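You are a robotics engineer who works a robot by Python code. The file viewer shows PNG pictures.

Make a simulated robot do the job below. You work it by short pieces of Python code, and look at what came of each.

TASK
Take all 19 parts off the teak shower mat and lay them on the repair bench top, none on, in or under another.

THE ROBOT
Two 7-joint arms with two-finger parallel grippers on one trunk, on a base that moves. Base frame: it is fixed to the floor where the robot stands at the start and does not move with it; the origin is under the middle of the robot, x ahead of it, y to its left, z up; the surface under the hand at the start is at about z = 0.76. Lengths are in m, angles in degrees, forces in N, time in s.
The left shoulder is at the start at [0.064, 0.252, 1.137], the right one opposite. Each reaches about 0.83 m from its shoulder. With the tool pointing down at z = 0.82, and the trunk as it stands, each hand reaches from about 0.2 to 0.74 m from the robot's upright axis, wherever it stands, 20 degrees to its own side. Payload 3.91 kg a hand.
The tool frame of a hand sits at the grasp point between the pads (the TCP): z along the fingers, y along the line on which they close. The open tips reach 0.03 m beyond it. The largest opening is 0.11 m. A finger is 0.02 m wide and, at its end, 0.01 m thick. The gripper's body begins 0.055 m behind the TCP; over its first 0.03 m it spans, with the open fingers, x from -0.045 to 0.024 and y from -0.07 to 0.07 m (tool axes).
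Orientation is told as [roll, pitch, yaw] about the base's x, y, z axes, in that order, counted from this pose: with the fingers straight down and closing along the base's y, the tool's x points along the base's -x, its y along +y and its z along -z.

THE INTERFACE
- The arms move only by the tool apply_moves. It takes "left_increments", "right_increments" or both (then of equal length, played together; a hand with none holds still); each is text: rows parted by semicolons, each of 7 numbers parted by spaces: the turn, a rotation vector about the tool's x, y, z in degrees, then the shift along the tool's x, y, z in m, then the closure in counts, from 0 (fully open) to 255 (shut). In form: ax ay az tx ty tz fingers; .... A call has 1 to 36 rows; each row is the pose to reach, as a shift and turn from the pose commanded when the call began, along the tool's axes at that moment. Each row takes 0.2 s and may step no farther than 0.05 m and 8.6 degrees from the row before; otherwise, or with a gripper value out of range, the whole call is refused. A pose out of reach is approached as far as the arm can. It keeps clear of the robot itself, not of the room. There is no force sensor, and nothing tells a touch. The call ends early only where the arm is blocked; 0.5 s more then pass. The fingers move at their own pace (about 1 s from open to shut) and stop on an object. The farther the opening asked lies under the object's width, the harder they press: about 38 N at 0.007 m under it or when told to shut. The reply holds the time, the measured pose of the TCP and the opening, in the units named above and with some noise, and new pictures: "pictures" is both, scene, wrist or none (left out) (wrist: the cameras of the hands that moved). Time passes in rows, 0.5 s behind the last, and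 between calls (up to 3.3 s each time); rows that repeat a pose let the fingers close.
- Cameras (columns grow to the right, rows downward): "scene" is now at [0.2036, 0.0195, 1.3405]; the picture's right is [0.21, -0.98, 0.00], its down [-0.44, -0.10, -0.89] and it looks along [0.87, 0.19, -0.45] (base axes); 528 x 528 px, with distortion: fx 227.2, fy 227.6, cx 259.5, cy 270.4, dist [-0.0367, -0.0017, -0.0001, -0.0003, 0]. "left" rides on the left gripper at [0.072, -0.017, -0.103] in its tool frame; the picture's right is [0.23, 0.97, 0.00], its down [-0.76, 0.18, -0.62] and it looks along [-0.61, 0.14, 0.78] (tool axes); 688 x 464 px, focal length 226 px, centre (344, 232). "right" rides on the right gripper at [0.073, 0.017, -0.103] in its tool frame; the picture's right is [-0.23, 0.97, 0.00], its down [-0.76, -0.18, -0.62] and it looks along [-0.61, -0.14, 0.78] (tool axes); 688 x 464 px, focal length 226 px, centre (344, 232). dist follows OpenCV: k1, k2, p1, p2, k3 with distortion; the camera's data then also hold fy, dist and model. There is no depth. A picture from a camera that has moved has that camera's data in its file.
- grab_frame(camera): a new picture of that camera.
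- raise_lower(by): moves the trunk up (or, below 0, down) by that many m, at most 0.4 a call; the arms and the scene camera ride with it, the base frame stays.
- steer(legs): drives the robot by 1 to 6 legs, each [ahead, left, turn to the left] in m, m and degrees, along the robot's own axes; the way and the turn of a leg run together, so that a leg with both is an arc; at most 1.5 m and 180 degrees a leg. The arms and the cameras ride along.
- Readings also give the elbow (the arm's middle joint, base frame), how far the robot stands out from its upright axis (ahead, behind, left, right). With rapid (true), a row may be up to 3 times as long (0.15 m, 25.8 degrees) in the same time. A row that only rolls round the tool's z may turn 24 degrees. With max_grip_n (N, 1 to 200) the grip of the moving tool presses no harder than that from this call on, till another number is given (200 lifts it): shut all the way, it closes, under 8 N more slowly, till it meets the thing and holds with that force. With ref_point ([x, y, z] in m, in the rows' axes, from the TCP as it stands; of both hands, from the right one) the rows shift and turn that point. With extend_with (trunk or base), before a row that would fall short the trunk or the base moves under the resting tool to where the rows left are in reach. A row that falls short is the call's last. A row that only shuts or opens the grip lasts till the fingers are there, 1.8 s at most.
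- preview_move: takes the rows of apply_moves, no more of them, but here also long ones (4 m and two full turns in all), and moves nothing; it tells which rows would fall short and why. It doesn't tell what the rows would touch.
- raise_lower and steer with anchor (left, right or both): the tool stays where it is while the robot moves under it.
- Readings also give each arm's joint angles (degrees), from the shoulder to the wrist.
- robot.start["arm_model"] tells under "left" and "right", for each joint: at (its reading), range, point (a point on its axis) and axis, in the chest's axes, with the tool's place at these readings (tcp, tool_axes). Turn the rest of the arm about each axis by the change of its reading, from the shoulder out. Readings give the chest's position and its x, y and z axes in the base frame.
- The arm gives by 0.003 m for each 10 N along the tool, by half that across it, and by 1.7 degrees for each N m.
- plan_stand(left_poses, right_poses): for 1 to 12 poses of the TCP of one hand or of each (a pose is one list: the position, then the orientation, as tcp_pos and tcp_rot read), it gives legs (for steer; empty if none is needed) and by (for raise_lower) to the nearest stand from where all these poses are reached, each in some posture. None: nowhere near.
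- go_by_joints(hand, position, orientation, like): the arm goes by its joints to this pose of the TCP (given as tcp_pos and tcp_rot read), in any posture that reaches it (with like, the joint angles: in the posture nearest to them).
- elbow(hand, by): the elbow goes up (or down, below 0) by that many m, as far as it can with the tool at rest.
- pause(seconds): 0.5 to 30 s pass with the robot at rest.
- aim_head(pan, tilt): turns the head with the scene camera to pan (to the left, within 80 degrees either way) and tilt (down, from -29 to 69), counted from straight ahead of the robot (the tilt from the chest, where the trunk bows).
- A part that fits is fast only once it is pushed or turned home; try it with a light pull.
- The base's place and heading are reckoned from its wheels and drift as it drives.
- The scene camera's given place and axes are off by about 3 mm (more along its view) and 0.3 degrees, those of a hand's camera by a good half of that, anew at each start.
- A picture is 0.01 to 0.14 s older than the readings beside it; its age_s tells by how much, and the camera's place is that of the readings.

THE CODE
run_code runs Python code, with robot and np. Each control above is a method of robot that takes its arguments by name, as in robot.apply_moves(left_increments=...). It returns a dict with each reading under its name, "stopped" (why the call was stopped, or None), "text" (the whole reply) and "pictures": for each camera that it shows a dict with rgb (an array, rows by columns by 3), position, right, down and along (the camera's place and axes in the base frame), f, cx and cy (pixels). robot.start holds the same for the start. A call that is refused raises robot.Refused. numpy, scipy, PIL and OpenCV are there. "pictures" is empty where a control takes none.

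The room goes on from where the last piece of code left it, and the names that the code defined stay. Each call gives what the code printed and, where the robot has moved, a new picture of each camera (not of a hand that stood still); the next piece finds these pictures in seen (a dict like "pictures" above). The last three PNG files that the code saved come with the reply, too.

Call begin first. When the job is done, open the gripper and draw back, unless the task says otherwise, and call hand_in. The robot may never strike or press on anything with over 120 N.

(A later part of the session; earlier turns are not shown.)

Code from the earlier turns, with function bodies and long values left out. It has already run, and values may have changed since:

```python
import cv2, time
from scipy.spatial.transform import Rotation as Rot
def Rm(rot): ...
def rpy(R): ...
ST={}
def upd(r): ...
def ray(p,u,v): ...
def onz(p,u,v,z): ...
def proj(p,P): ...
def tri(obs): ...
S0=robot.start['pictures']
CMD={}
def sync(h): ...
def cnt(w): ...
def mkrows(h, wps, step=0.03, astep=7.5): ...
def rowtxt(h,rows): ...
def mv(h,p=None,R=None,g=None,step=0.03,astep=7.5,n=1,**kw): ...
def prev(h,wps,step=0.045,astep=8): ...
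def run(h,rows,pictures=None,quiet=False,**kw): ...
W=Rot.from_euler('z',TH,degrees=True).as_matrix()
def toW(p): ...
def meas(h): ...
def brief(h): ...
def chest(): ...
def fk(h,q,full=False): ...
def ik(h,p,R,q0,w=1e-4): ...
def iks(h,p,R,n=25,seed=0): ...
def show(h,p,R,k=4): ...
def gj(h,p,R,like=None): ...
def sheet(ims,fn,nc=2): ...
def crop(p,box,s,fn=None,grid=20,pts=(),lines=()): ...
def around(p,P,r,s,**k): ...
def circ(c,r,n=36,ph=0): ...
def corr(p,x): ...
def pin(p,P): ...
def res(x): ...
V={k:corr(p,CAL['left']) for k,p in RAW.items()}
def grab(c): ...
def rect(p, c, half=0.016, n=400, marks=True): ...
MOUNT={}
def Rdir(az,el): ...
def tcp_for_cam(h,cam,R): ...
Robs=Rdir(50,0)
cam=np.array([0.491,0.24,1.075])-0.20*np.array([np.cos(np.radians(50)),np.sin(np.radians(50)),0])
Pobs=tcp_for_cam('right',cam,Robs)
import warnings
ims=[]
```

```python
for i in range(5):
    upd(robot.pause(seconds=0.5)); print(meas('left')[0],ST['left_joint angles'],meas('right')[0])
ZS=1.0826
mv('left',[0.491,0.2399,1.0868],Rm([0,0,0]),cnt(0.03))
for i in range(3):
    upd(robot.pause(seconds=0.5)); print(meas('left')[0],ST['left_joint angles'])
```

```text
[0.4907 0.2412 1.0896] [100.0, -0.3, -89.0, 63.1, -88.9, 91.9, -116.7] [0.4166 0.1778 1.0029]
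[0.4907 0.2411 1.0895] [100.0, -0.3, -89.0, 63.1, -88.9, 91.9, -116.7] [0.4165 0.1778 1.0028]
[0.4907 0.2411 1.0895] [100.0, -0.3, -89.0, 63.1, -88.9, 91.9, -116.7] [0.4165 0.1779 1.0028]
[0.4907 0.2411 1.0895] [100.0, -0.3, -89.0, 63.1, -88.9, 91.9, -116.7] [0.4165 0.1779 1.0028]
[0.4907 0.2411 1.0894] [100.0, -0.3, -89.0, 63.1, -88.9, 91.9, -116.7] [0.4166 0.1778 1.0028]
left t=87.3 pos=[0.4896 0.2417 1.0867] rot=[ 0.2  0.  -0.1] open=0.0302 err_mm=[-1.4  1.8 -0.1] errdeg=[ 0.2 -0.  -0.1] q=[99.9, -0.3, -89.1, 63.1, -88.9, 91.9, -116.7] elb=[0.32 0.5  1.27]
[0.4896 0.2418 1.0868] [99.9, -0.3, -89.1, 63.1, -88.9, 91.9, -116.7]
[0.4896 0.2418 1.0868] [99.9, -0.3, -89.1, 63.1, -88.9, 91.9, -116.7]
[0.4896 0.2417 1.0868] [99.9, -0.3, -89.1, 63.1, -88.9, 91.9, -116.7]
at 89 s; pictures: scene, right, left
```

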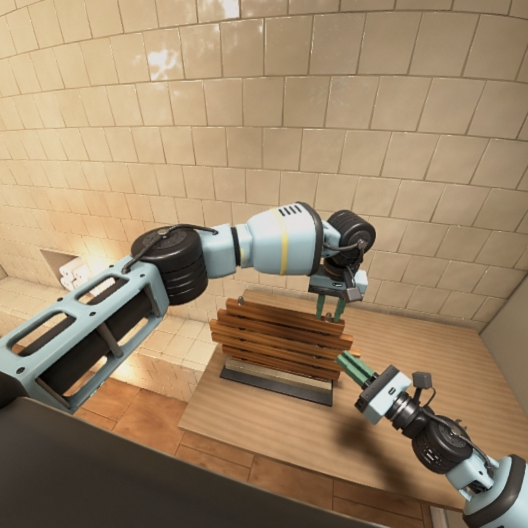

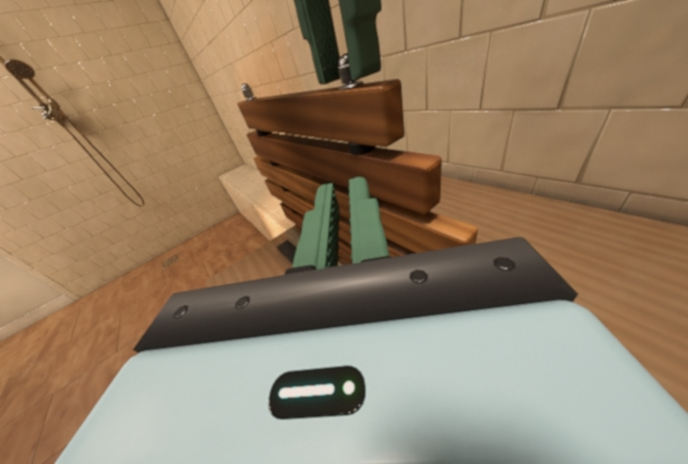

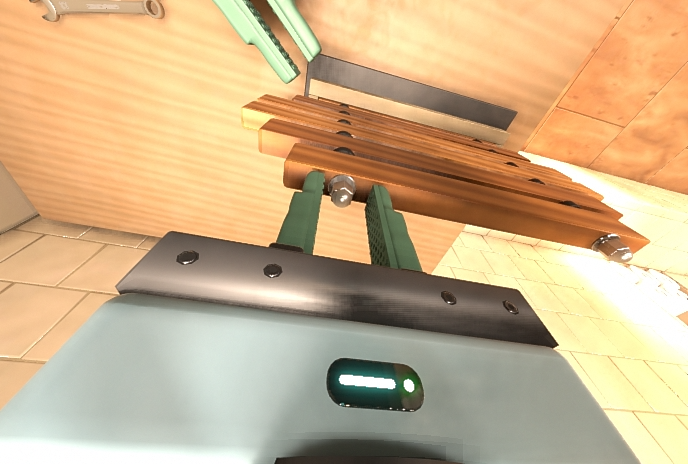

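```python
def gray(p): return cv2.cvtColor(p['rgb'],cv2.COLOR_RGB2GRAY).astype(np.float32)
def track(p0,p1,uv,r=14):
    a=gray(p0);b=gray(p1)
    q,st,er=cv2.calcOpticalFlowPyrLK(a.astype(np.uint8),b.astype(np.uint8),np.array([[uv]],np.float32),None,winSize=(2*r+1,2*r+1),maxLevel=2)
    return q[0,0]
mv('left',[0.491,0.2399,1.095],None,cnt(0.07))
p0=grab('left'); X=np.array([0.491,0.2399,1.056]); uv0=pin(p0,X)[0]
for i in range(8):
    mv('left',[0.491,0.2399,1.095+0.002*(i%2)],quiet=True); p=grab('left')
    P=meas('left')[0]; F=fk('left',ST['left_joint angles'])[0]
    print(np.round((P-CMD['left'][0])*1000,1),np.round((F-CMD['left'][0])*1000,1),'pred',np.round(pin(p,X)[0]-uv0,2),'seen',np.round(track(p0,p,uv0)-uv0,2))
```

```text
left t=89.6 pos=[0.4909 0.2408 1.096 ] rot=[ 0.2  0.  -0.1] open=0.0702 err_mm=[-0.1  0.9  1. ] errdeg=[ 0.2 -0.  -0.1] q=[100.6, -0.5, -88.6, 62.7, -88.5, 92.6, -116.8] elb=[0.33 0.5  1.27]
[-0.1  0.8  1.1] [1.1 1.1 1.5] pred [ 0.01 -0.16] seen [ 0.1  -0.01]
[-0.6  0.4 -0.3] [0.9 1.3 0.4] pred [-0.84 -2.67] seen [ 0.07 -0.84]
[-0.   1.2  0.9] [0.  0.9 1.5] pred [-1.74 -0.6 ] seen [0.16 0.67]
[-1.1  0.7 -0.1] [0.5 1.  0.4] pred [ 0.5  -1.72] seen [ 0.22 -0.  ]
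[-0.9  0.5  1.6] [0.6 0.9 1.5] pred [-0.3  -0.65] seen [0.41 0.85]
[-0.5  0.6  1. ] [0.9 0.7 1.7] pred [-0.74 -1.03] seen [ 1.26 -0.52]
[-1.5 -0.2  2. ] [0.4 0.4 2.3] pred [ 1.01 -0.8 ] seen [1.12 0.11]
[-0.4  0.2  1. ] [0.9 0.7 1.7] pred [-0.02 -1.38] seen [ 1.03 -0.55]
at 94 s; pictures: scene, right, left
```

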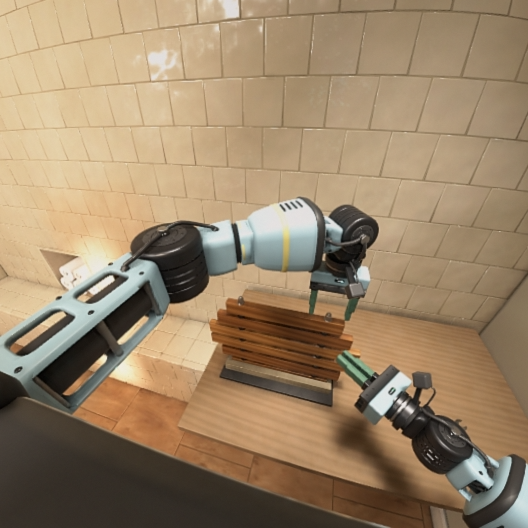

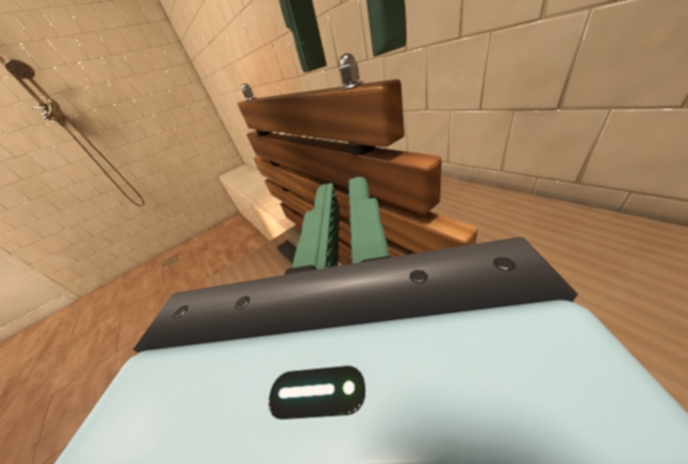

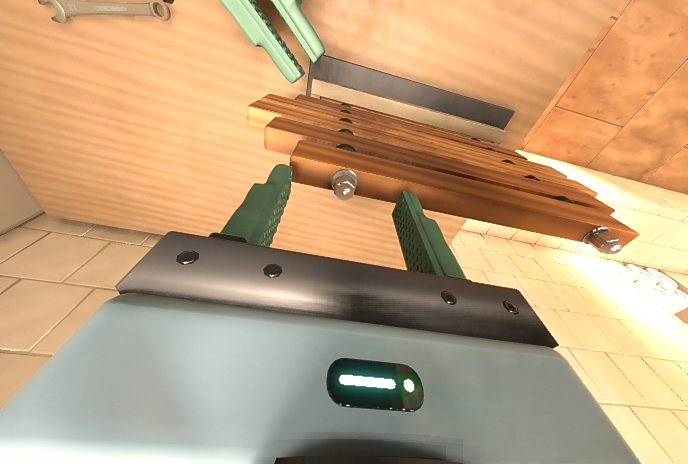

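```python
def fkp(h): return fk(h,ST[h+'_joint angles'])
def brief(h):
    p,R=meas(h); pc,Rc=CMD[h]; F,RF=fkp(h)
    return f"{h} t={ST['clock']} pos={p} open={ST[h+'_opening']} err={np.round((p-pc)*1000,1)} fkerr={np.round((F-pc)*1000,1)} deg={np.round(np.degrees(Rot.from_matrix(R@Rc.T).as_rotvec()),1)} q={ST[h+'_joint angles']}"
mv('left',[0.491,0.2395,1.0862],Rm([0,0,0]),cnt(0.025))
mv('left',g=255)
def two(fn='a.png',ret=False):
    a=grab('left'); b=grab('right')
    ims=[crop(a,(305,155,385,235),6,grid=10),crop(b,(310,30,390,110),6,grid=10)]
    if ret: return ims
    sheet(ims,fn)
ims=two(ret=True)
for y in (6,12,20):
    mv('left',R=Rm([0,0,y]),astep=3)
ims+=two(ret=True)
sheet(ims,'a.png')
```

```text
left t=94.4 pos=[0.4891 0.241  1.0875] open=0.0243 err=[-1.9  1.5  1.3] fkerr=[0.4 1.1 1.8] deg=[ 0.2 -0.  -0.1] q=[99.9, -0.5, -89.1, 62.9, -88.9, 91.8, -116.6]
left t=95.0 pos=[0.4891 0.2407 1.0875] open=0.0122 err=[-1.9  1.2  1.3] fkerr=[0.8 0.8 2.2] deg=[ 0.2 -0.  -0.2] q=[99.9, -0.5, -89.0, 62.9, -89.0, 91.8, -116.6]
left t=95.8 pos=[0.4904 0.24   1.0874] open=0.0123 err=[-0.6  0.5  1.2] fkerr=[0.8 0.4 2.2] deg=[ 0.1 -0.1 -0.5] q=[99.9, -0.6, -89.0, 62.7, -88.9, 91.8, -111.2]
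left t=96.4 pos=[0.4905 0.24   1.0874] open=0.013 err=[-0.5  0.5  1.2] fkerr=[0.6 0.2 1.7] deg=[ 0.1  0.  -0.6] q=[99.8, -0.6, -89.0, 62.6, -88.8, 91.7, -105.4]
left t=97.3 pos=[0.4914 0.24   1.0871] open=0.0135 err=[0.4 0.5 0.9] fkerr=[2.  0.8 2.1] deg=[ 0.   0.2 -0.6] q=[99.9, -0.6, -89.0, 62.4, -88.8, 91.7, -97.6]
at 97 s; pictures: scene, left, a.png
```

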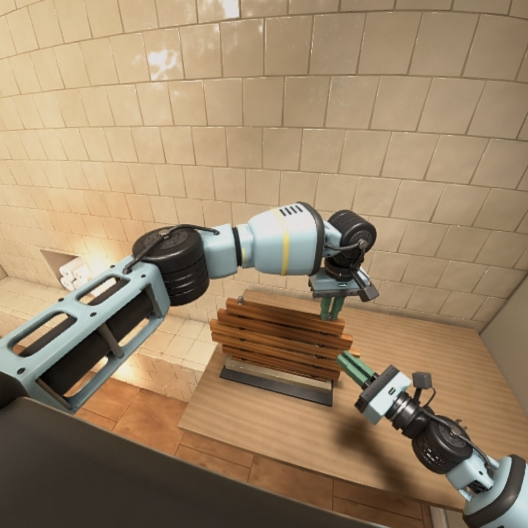

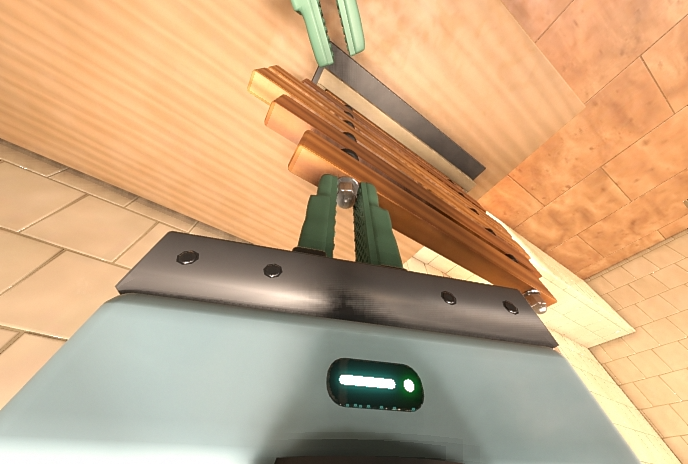

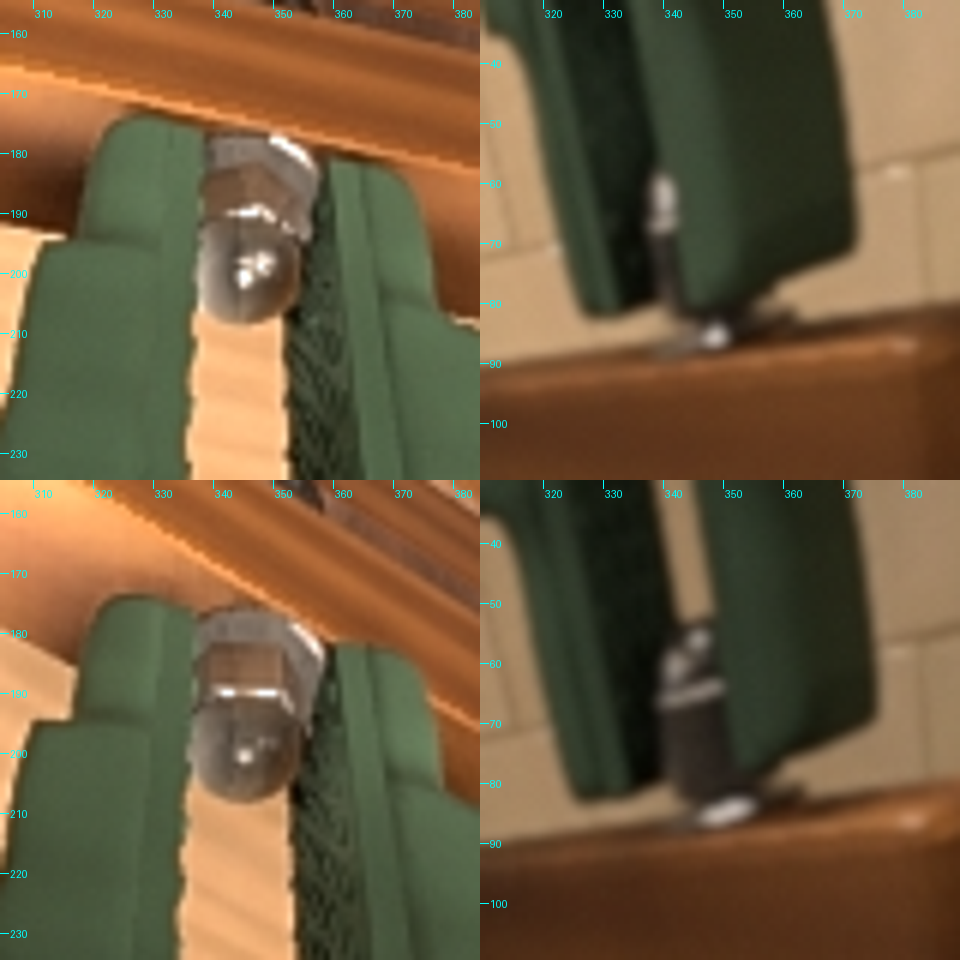

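```python
mv('left',g=cnt(0.04))
mv('left',[0.491,0.2395,1.14],Rm([0,0,0]))
mv('left',[0.44,0.55,1.16],Rm([0,0,0]))
mv('right',[0.36,0.03,1.03],Rdir(30,15))
q,e=ik('right',np.array([0.42,-0.05,0.98]),Rm([0,0,-80]),[90,45,-80,100,-95,85,-50]); print(q,e)
print(prev('right',[([0.42,-0.05,0.98],Rm([0,0,-80]),0)]))
```

```text
left t=98.0 pos=[0.4916 0.2402 1.0872] open=0.0404 err=[0.6 0.7 1. ] fkerr=[ 1.3 -0.1  2.2] deg=[ 0.1  0.1 -0.1] q=[99.9, -0.7, -89.0, 62.4, -88.7, 91.7, -97.0]
left t=99.0 pos=[0.4914 0.2394 1.1408] open=0.0404 err=[ 0.4 -0.1  0.8] fkerr=[0.4 1.8 0.8] deg=[-0.1  0.  -0.1] q=[104.3, -0.9, -86.2, 61.4, -86.3, 96.2, -117.5]
left t=101.7 pos=[0.4399 0.5509 1.1579] open=0.0404 err=[-0.1  0.9 -2.1] fkerr=[ 1.8  2.7 -0.8] deg=[-0.1  0.  -0. ] q=[104.4, 49.8, -83.0, 100.2, -83.7, 100.8, -128.7]
right t=103.4 pos=[0.3599 0.0286 1.0299] open=0.0097 err=[-0.1 -1.4 -0.1] fkerr=[ 2.1 -1.4  0.2] deg=[-0.1 -0.1  0. ] q=[7.7, 78.2, -36.5, 137.4, -30.9, -25.2, -88.5]
[ 83.1012  59.7779 -85.8745 104.055  -99.3468  83.4127 -55.4125] 1.1051101324658385e-07
right hand would fall short: row 5, 6, 7, 8, 9, 10, 11, 12, 13 (row 5: joint 7 at its end (1 is at the shoulder); short by 0.007 m and 7.0 degrees; another posture of the arm reaches the last pose; with extend_with the robot looks for a place from which the rows are in reach)
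at 103 s; pictures: scene, right, left
```

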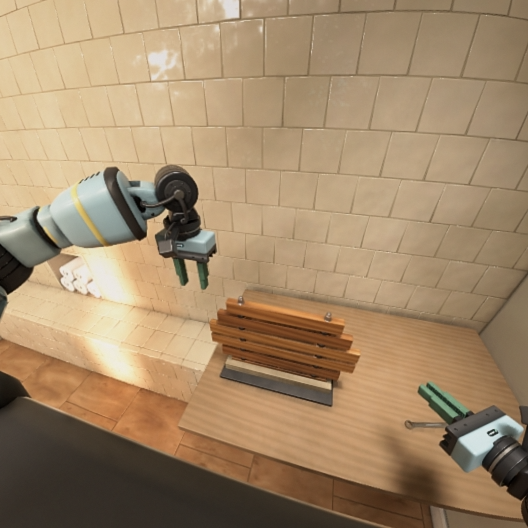

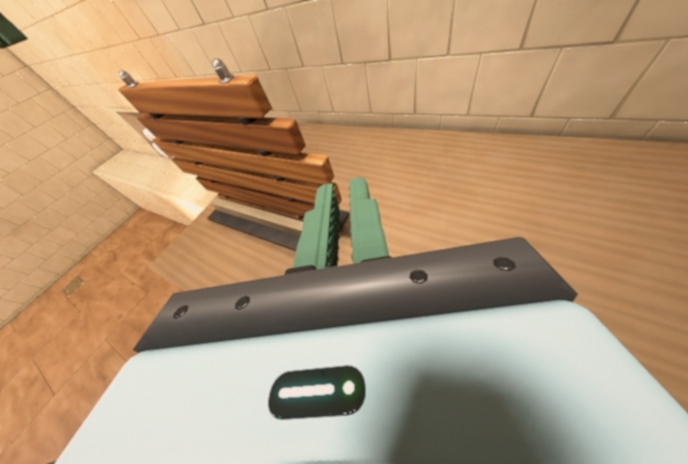

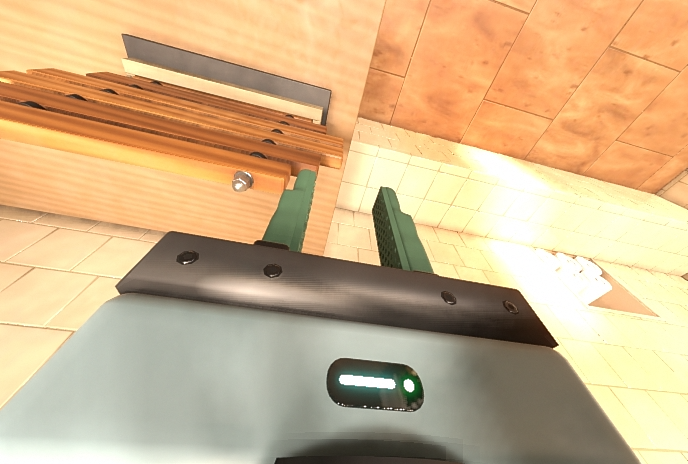

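```python
r=upd(robot.aim_head(pan=-55,tilt=35)); Sr=toW(r['pictures']['scene'])
crop(Sr,(0,0,528,528),2,'a.png',40)
crop(toW(S0['right']),(0,100,200,280),4,'b.png',20)
upd(robot.aim_head(pan=0,tilt=40)); print(W.T@ST['right_elbow'])
```

```text
[ 0.0176 -0.2946  1.1738]
at 107 s; pictures: scene, a.png, b.png
```

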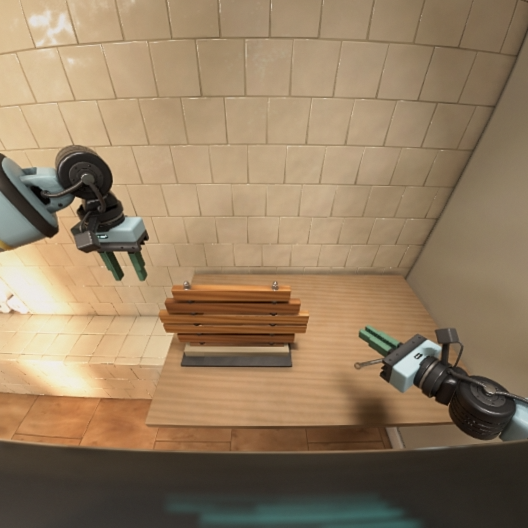

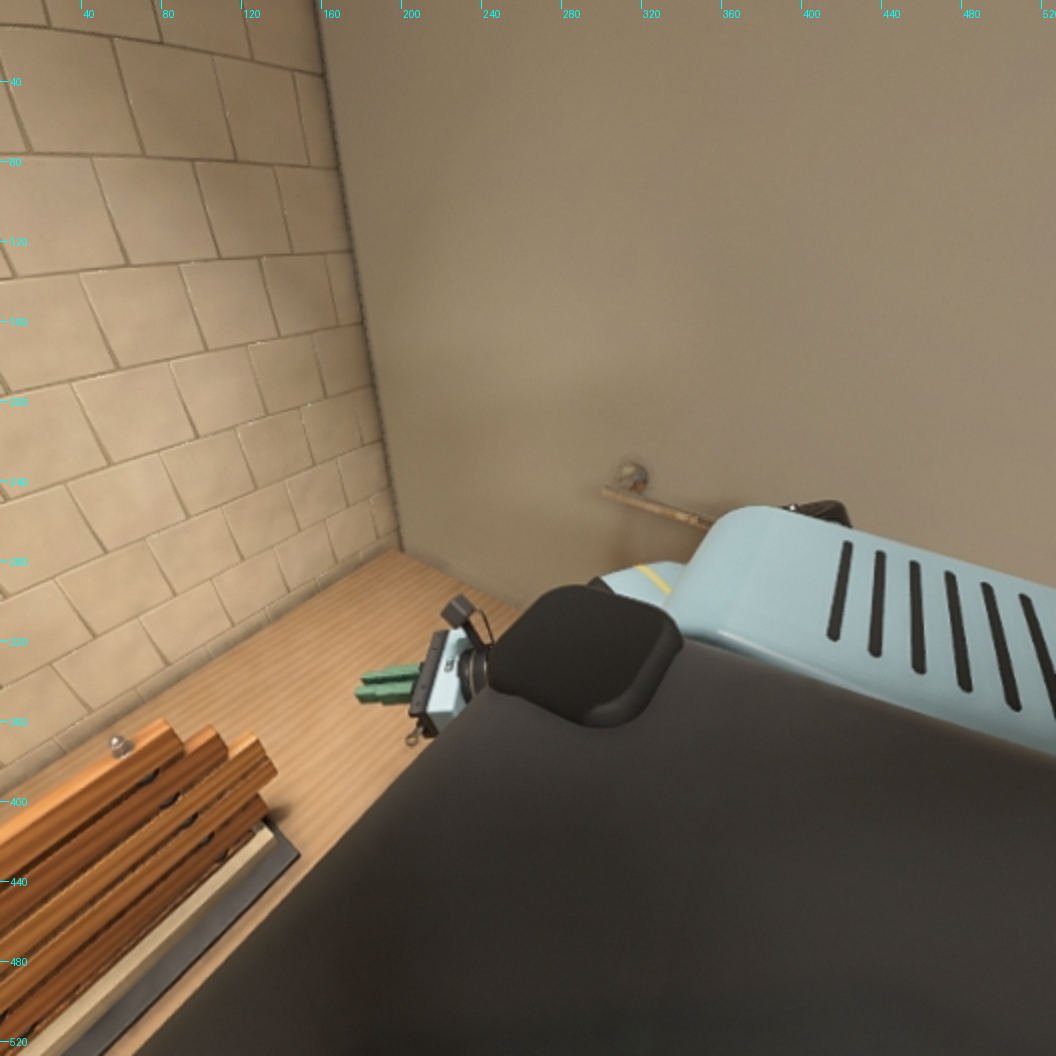

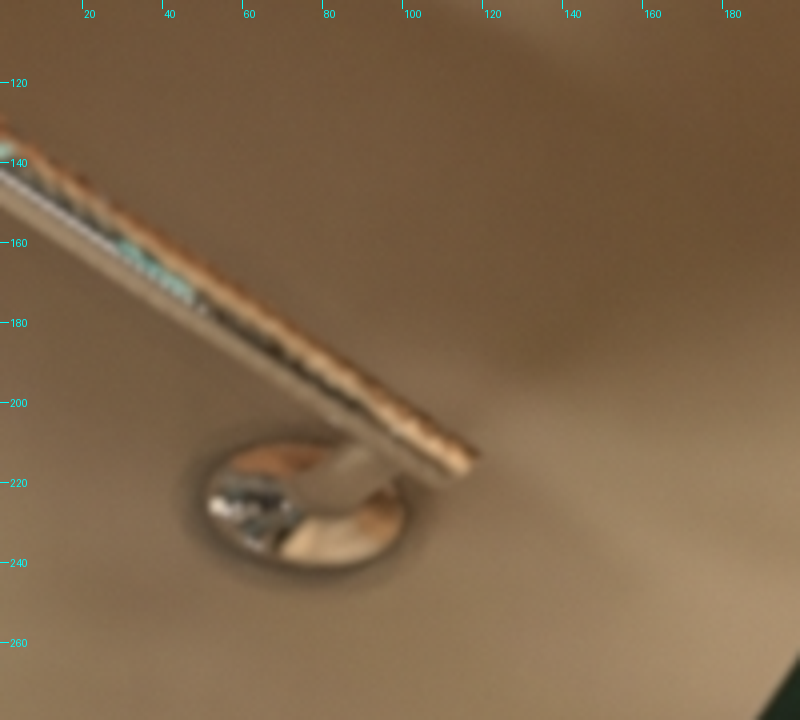

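```python
print(tri([(toW(S0['right']),114,217),(Sr,301,245)]))
print(tri([(toW(S0['right']),76,226),(Sr,315,237)]))
o,d=ray(Sr,355,262); print([o+d*(b-o[1])/d[1] for b in(-0.33,-0.35)])
print(fk('right',ST['right_joint angles'],True)[2])
```

```text
(array([ 0.2943, -0.3575,  1.1313]), [0.003, 0.003])
(array([ 0.2761, -0.4136,  1.1378]), [0.0005, 0.0005])
[array([ 0.1301, -0.33  ,  1.1431]), array([ 0.133 , -0.35  ,  1.1315])]
[[-0.0055  0.0996  1.2574]
 [-0.0055  0.0296  1.2574]
 [-0.0055 -0.0681  1.2367]
 [ 0.0184 -0.2924  1.1711]
 [ 0.0895 -0.2306  1.1299]
 [ 0.203  -0.0629  1.0785]
 [ 0.249  -0.0364  1.0643]]
at 107 s; pictures: none, as the robot has not moved
```

```python
r=upd(robot.steer(legs=[[0.0,0.055,0]])); sync('left'); sync('right')
print(W.T@np.r_[ST['robot x, y, heading'][:2],0],ST['robot x, y, heading'],r['stopped']); print(brief('left'));print(brief('right'))
mv('right',[0.36,0.0,1.05])
gj('right',[0.42,-0.07,1.0],Rm([0,0,-80]),like=[83,60,-86,100,-99,83,-55])
mv('right',[0.455,-0.105,0.87],Rm([0,0,-80]),0)
print(W.T@ST['right_elbow'])
```

```text
[-0.0144  0.335   0.    ] [-0.11, 0.3167, 16.8] None
left t=108.4 pos=[0.4406 0.607  1.1601] open=0.0404 err=[0. 0. 0.] fkerr=[ 1.2  0.9 -1.5] deg=[0. 0. 0.] q=[104.5, 49.6, -83.2, 100.1, -83.8, 101.0, -128.6]
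right t=108.4 pos=[0.3599 0.0841 1.0294] open=0.0097 err=[0. 0. 0.] fkerr=[ 1.4  0.2 -0.6] deg=[0. 0. 0.] q=[7.7, 78.1, -36.6, 137.3, -30.9, -25.1, -88.5]
right t=109.4 pos=[0.3587 0.0009 1.0491] open=0.0097 err=[-1.3  0.9 -0.9] fkerr=[-0.7  0.3  0.2] deg=[0. 0. 0.] q=[-3.7, 102.4, -32.3, 132.1, -75.8, -29.9, -28.8]
None []
right t=113.2 pos=[ 0.4204 -0.069   1.0008] open=0.0097 err=[0.4 1.  0.8] fkerr=[-0.1  0.  -0.1] deg=[0.1 0.2 0. ] q=[81.6, 66.8, -80.8, 99.3, -97.0, 85.6, -67.7]
right t=114.7 pos=[ 0.4531 -0.1037  0.8703] open=0.1095 err=[-1.9  1.3  0.3] fkerr=[-0.4  1.9  0.9] deg=[0.2 0.1 0. ] q=[70.5, 57.6, -83.5, 77.5, -100.7, 70.7, -79.3]
[ 0.1749 -0.1809  1.1667]
at 115 s; pictures: scene, right, left
```

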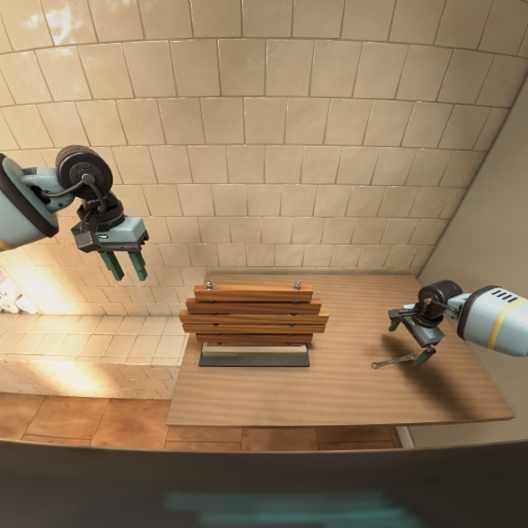

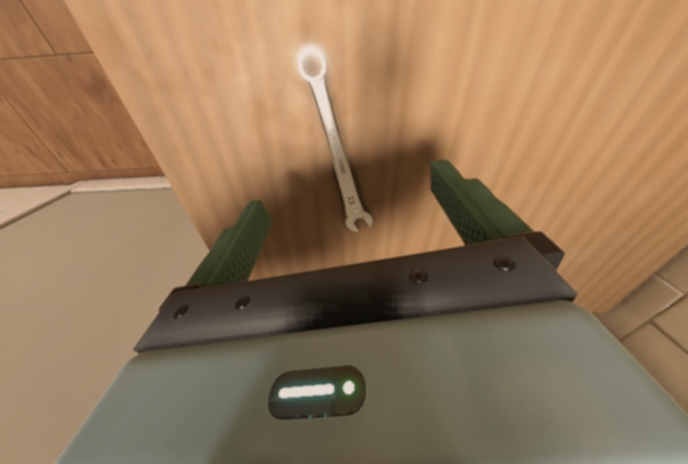

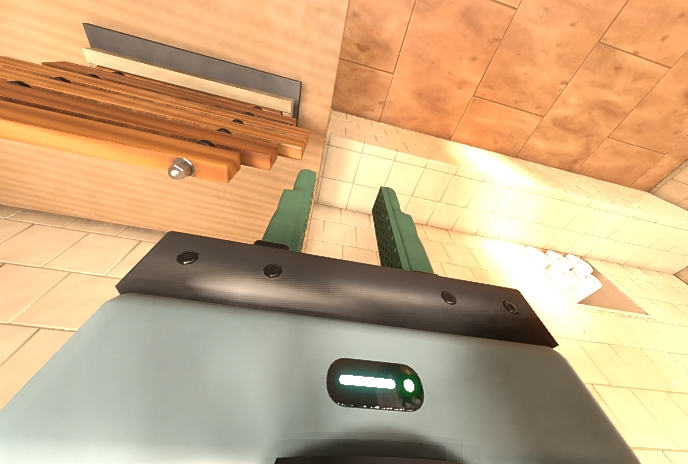

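```python
LOG=[]
def upd(r):
    for k,v in r.items():
        if k not in('pictures','text'): ST[k]=v
    if 'left_tcp_pos' in r: LOG.append(dict(ST))
    return r
V['sp0']=p=grab('right'); P,R=meas('right')
tips=[P+R@np.array([x,y,0.03]) for x in(-.01,.01) for y in(-.055,.055)]
a=crop(p,(210,180,300,270),7,grid=10,pts=tips); b=crop(p,(400,140,490,230),7,grid=10,pts=tips)
sheet([a,b],'a.png')
mv('right',[0.455,-0.105,0.815],Rm([0,0,-80]),0)
V['sp1']=p=grab('right')
crop(p,(240,0,420,280),4,'b.png',20)
```

```text
right t=115.5 pos=[ 0.4548 -0.1049  0.815 ] open=0.1095 err=[-0.2  0.1 -0. ] fkerr=[0.3 0.7 0.4] deg=[ 0.1  0.  -0.1] q=[67.2, 53.1, -86.5, 69.4, -100.1, 64.0, -82.1]
at 115 s; pictures: scene, right, a.png, b.png
```

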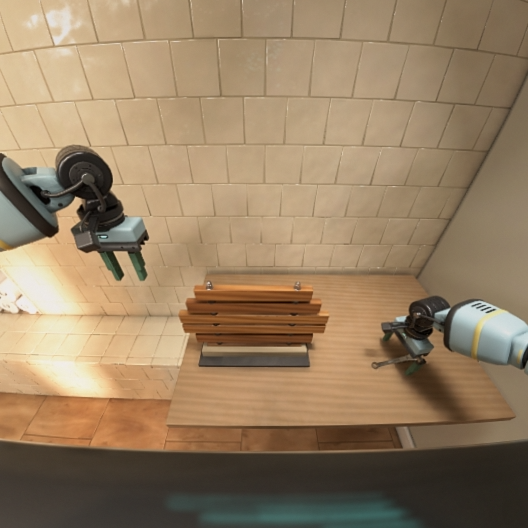

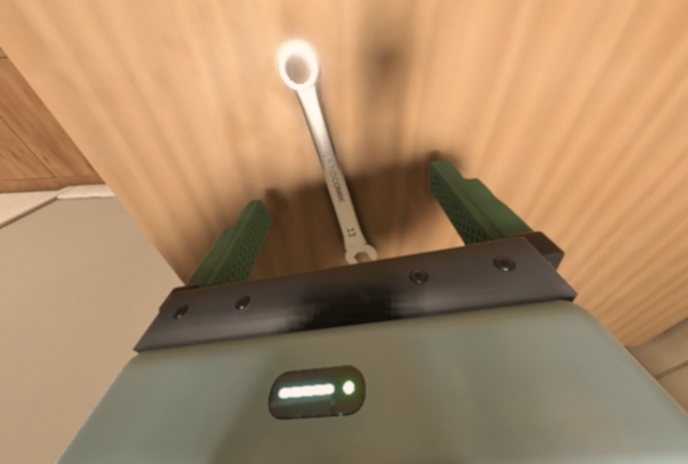

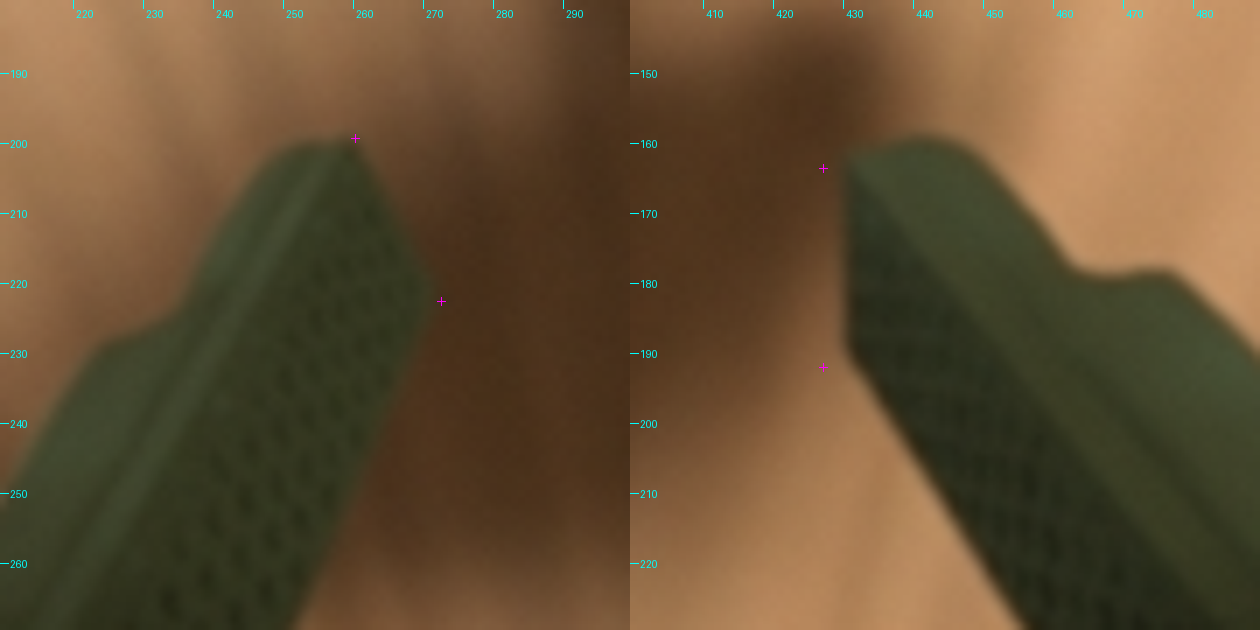

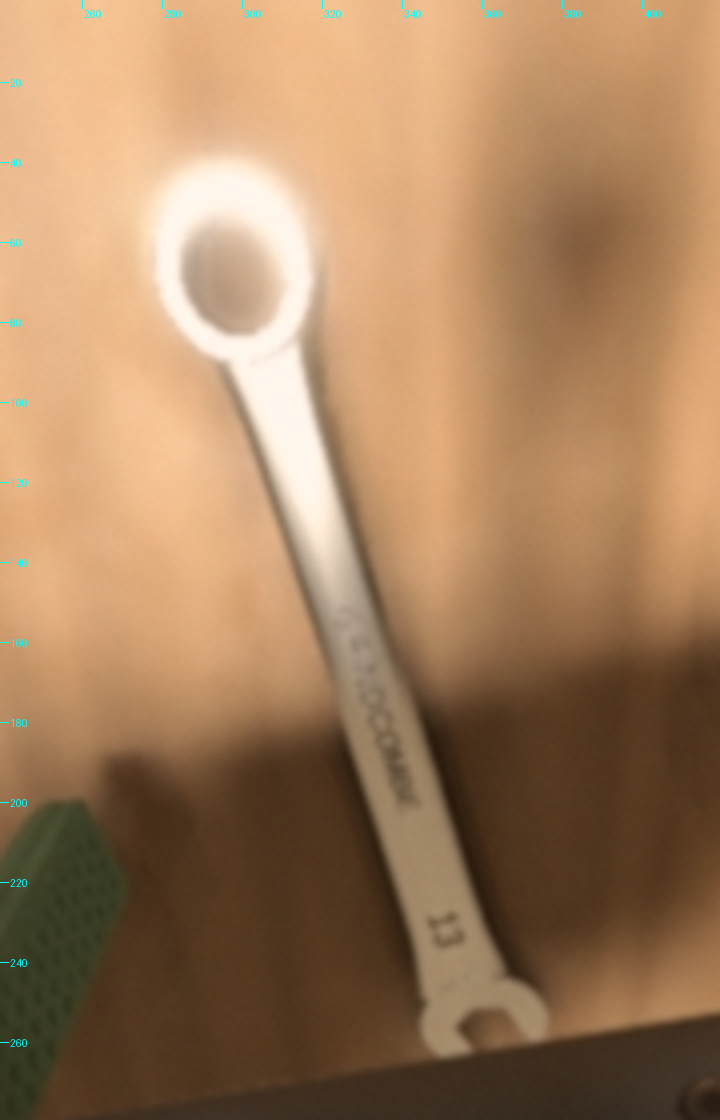

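```python
for y in(-10,-170,-260):
    if y==-170: mv('right',[0.455,-0.105,0.84],Rm([0,0,-90]),0,quiet=True)
    mv('right',[0.455,-0.105,0.84],Rm([0,0,y]),0); V['sp%d'%y]=grab('right')
mv('right',[0.455,-0.105,0.84],Rm([0,0,-170]),0,quiet=True)
mv('right',[0.455,-0.105,0.84],Rm([0,0,-80]),0)
ims=[rect(V[k],np.array([0.455,-0.105,0.766]),0.11,660) for k in('sp0','sp-10','sp-170','sp-260')]
sheet(ims,'a.png')
```

```text
right t=117.9 pos=[ 0.4552 -0.1047  0.8404] open=0.1095 err=[0.2 0.3 0.4] fkerr=[0.5 0.3 0.2] deg=[ 0.   0.  -0.1] q=[70.3, 55.4, -87.8, 73.3, -99.5, 65.9, -150.4]
right t=123.2 pos=[ 0.4552 -0.1047  0.8401] open=0.1095 err=[0.2 0.3 0.1] fkerr=[ 1.1  0.9 -0.2] deg=[ 0.1  0.  -0.4] q=[65.6, 54.9, -80.1, 73.0, -102.8, 68.7, 9.1]
right t=126.1 pos=[ 0.4542 -0.105   0.8411] open=0.1095 err=[-0.8 -0.   1.1] fkerr=[-0.1  0.7  1.1] deg=[ 0.2 -0.1 -0. ] q=[63.2, 55.0, -75.8, 73.7, -104.8, 70.5, 98.7]
right t=131.7 pos=[ 0.4536 -0.1037  0.8397] open=0.1095 err=[-1.4  1.3 -0.3] fkerr=[-0.1  1.3 -0. ] deg=[-0.1 -0.2  0.2] q=[69.1, 55.4, -86.0, 73.5, -100.6, 66.5, -80.5]
at 132 s; pictures: scene, right, a.png
```

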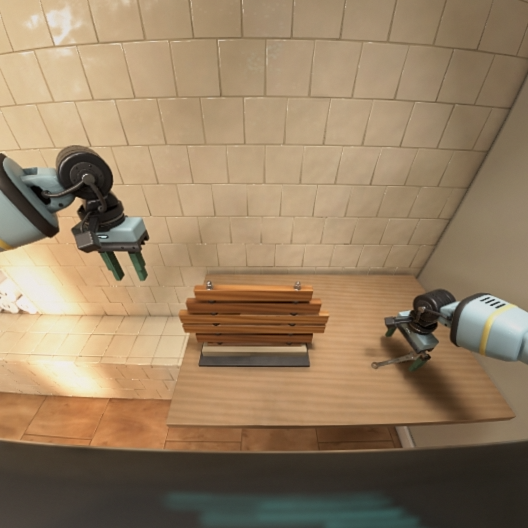

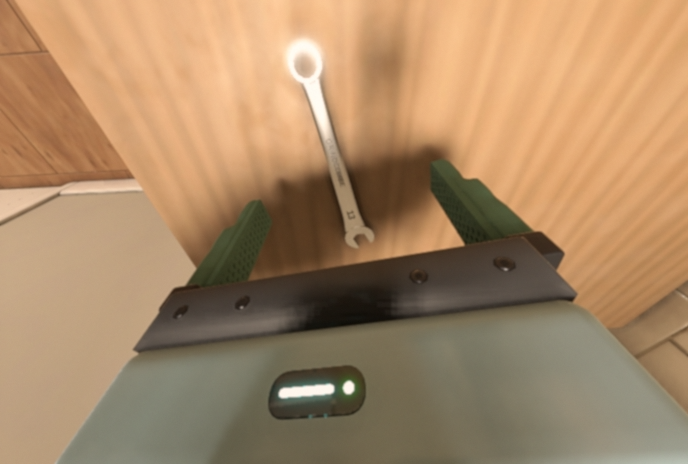

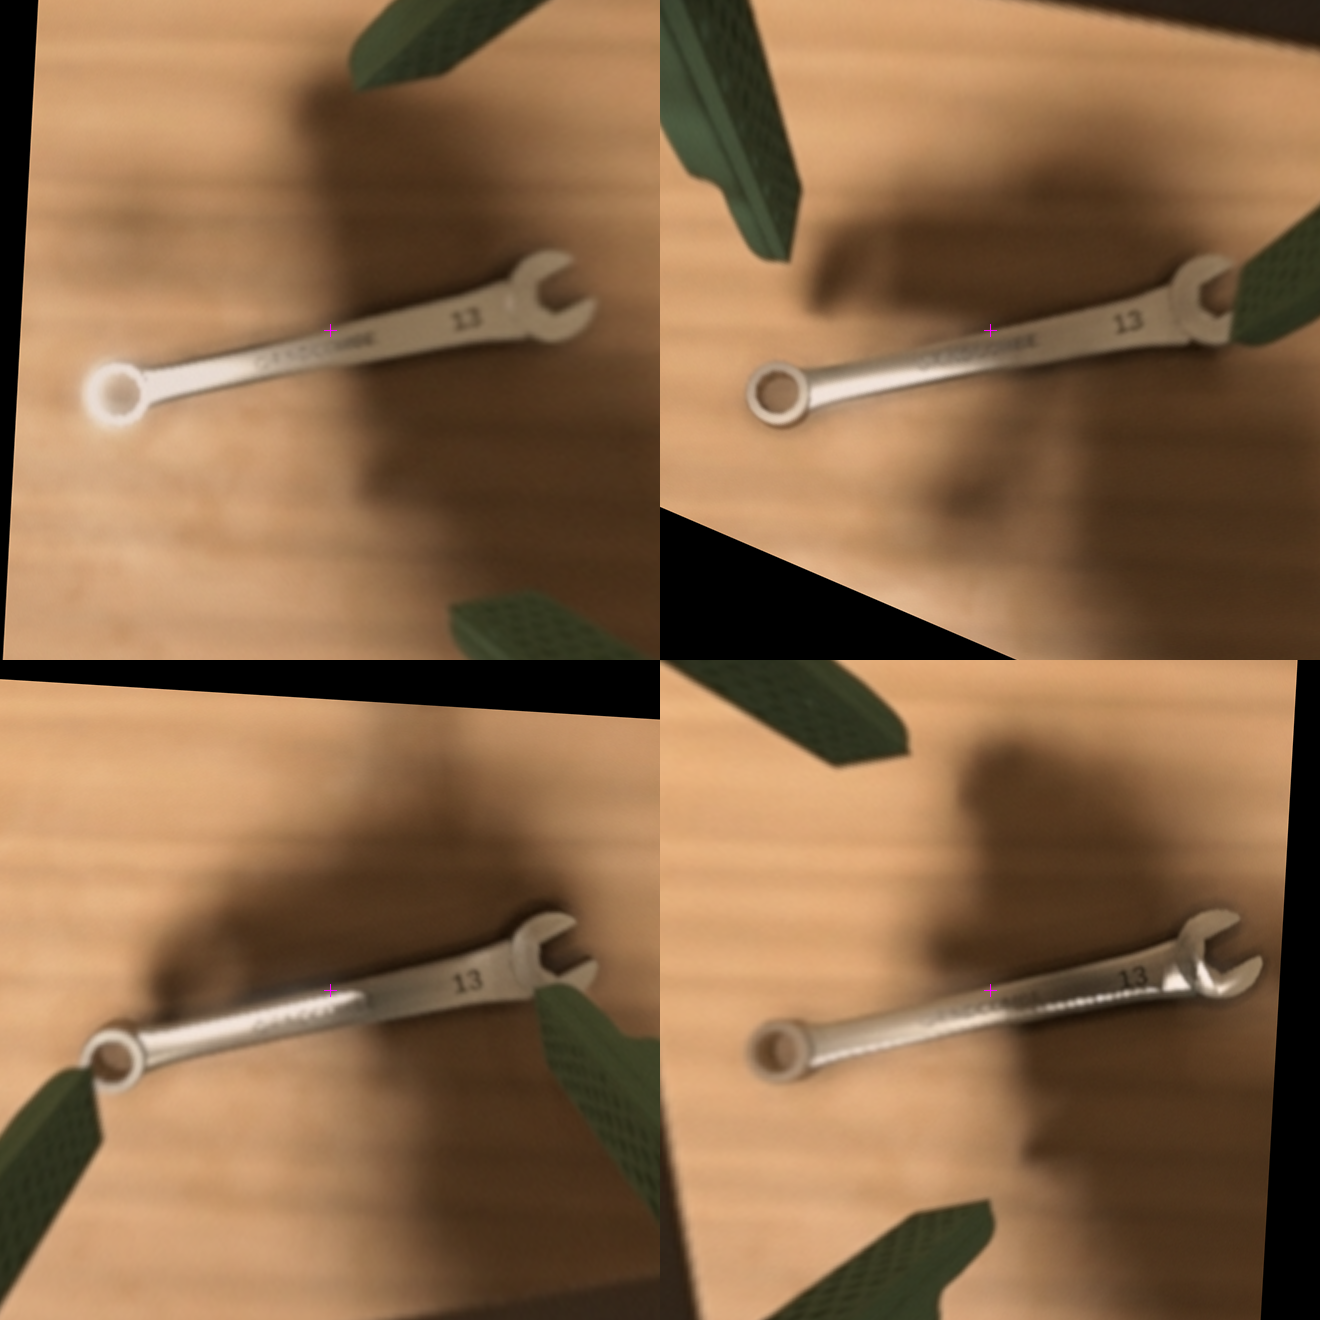

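```python
RING0=np.array([0.4337,-0.034]); AZ0=102.5
u=lambda az:np.array([np.cos(np.radians(az)),np.sin(np.radians(az))])
SPG=RING0-0.082*u(AZ0); print(SPG)
def touch(h,z0,zmin,thr=0.0035,dz=0.0015):
    xy=CMD[h][0][:2].copy(); out=[]
    for z in np.arange(z0,zmin,-dz):
        mv(h,np.r_[xy,z],quiet=True); P,R=meas(h); F=fkp(h)[0]
        out.append((z,P[2],F[2])); 
        if (P[2]+F[2])/2-z>thr: break
    print(np.array(out).T); return out
mv('right',np.r_[SPG,0.81],Rm([0,0,AZ0-180]),cnt(0.035))
mv('right',np.r_[SPG,0.798],step=0.006)
o=touch('right',0.796,0.783)
print(brief('right'))
crop(grab('right'),(240,0,420,280),4,'b.png',20)
```

```text
[ 0.4514 -0.1141]
right t=132.6 pos=[ 0.4506 -0.1149  0.8107] open=0.0348 err=[-0.9 -0.9  0.7] fkerr=[-0.   0.9 -0.7] deg=[ 0.  -0.1  0. ] q=[66.3, 53.4, -86.3, 68.2, -99.9, 63.2, -85.9]
right t=133.3 pos=[ 0.4521 -0.1136  0.7988] open=0.0348 err=[0.7 0.4 0.8] fkerr=[ 0.3  1.  -0.6] deg=[ 0.  -0.1  0. ] q=[65.3, 52.2, -86.4, 66.2, -100.0, 61.9, -86.5]
[[0.796  0.7945 0.793  0.7915 0.79   0.7885 0.787  0.7855]
 [0.7959 0.7929 0.7921 0.7918 0.79   0.7899 0.7899 0.7899]
 [0.7955 0.7933 0.792  0.7908 0.7896 0.7899 0.7896 0.7894]]
right t=137.2 pos=[ 0.452  -0.1141  0.7899] open=0.0346 err=[ 0.5 -0.   4.4] fkerr=[ 0.4 -1.3  3.9] deg=[ 0.  -0.1  0. ] q=[64.5, 51.3, -86.3, 64.6, -99.8, 61.1, -87.2]
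at 137 s; pictures: scene, right, b.png
```

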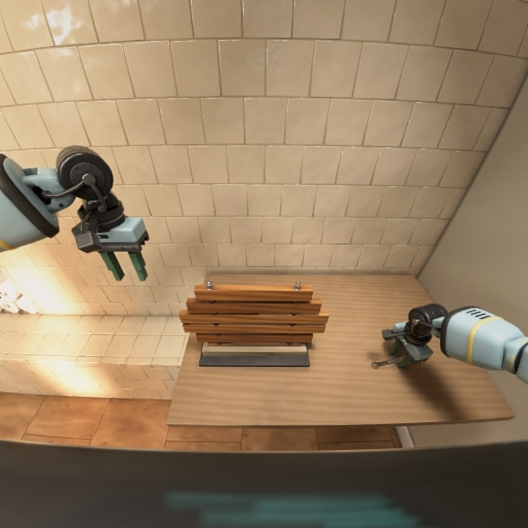

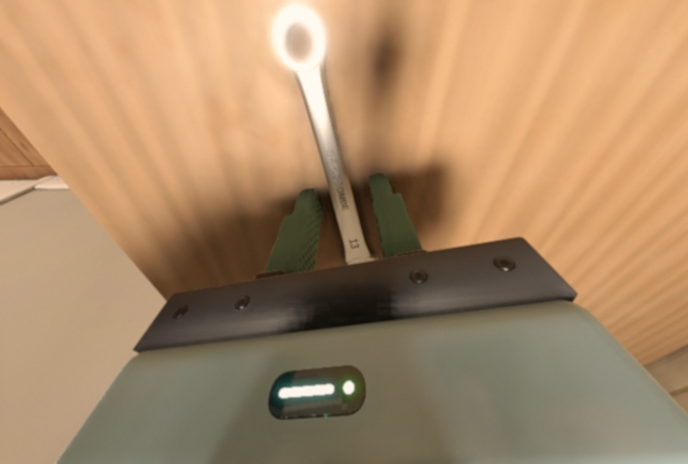

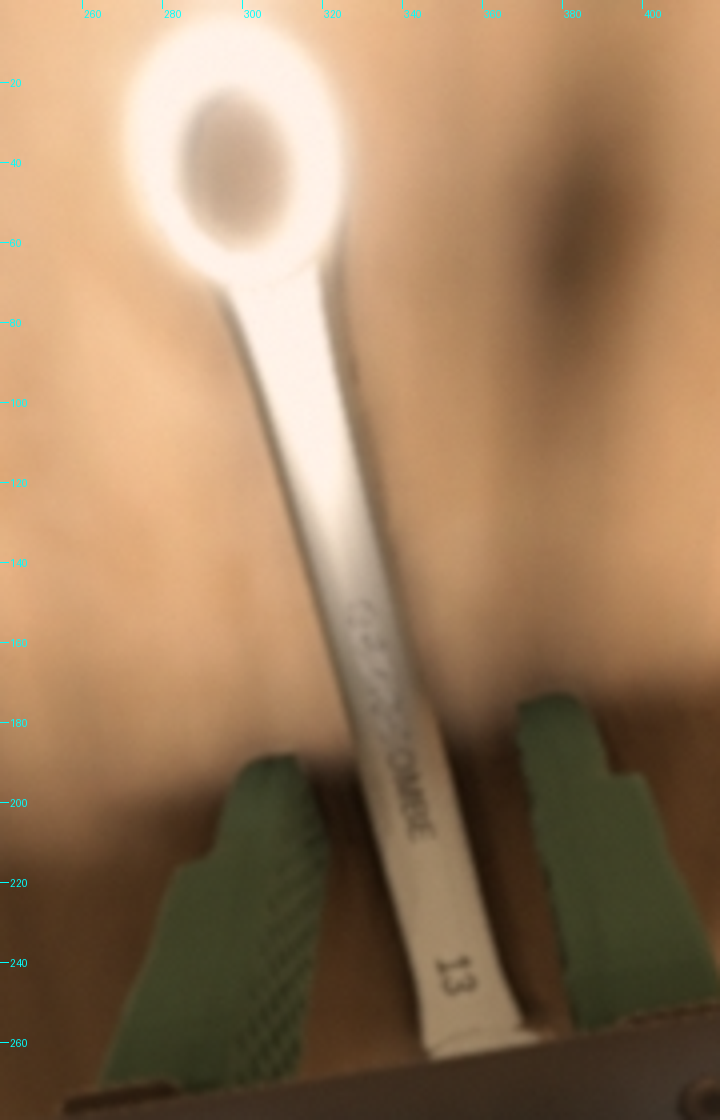

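```python
mv('right',np.r_[SPG-np.array([0.0007,0.0]),0.7912])
mv('right',g=cnt(0.018))
mv('right',g=255)
SP_GRIP=(CMD['right'][0].copy(),CMD['right'][1].copy())
V['spg']=grab('right')
mv('right',np.r_[CMD['right'][0][:2],0.83],step=0.01)
V['spl']=grab('right')
sheet([crop(V['spg'],(240,0,420,280),4),crop(V['spl'],(240,0,420,280),4)],'a.png')
```

```text
right t=137.9 pos=[ 0.4497 -0.1139  0.7908] open=0.0349 err=[-1.   0.1 -0.4] fkerr=[-0.1 -1.8 -0.5] deg=[-0.1 -0.1  0. ] q=[64.6, 51.8, -86.3, 65.5, -100.1, 61.2, -86.7]
right t=138.4 pos=[ 0.4498 -0.1138  0.7912] open=0.0181 err=[-1.   0.2 -0. ] fkerr=[-0.5 -1.3 -0.5] deg=[-0.1 -0.1  0. ] q=[64.6, 51.8, -86.4, 65.6, -100.1, 61.2, -86.6]
right t=139.0 pos=[ 0.4499 -0.1141  0.791 ] open=0.013 err=[-0.9 -0.  -0.2] fkerr=[-0.4 -1.7 -0.7] deg=[-0.1 -0.  -0.1] q=[64.5, 51.8, -86.3, 65.5, -100.1, 61.1, -86.7]
right t=140.2 pos=[ 0.4499 -0.1135  0.8291] open=0.013 err=[-0.9  0.6 -0.9] fkerr=[ 0.1 -1.5 -0.9] deg=[-0.1  0.1 -0.1] q=[67.6, 55.5, -85.6, 72.0, -100.5, 65.3, -84.2]
at 140 s; pictures: scene, right, a.png
```

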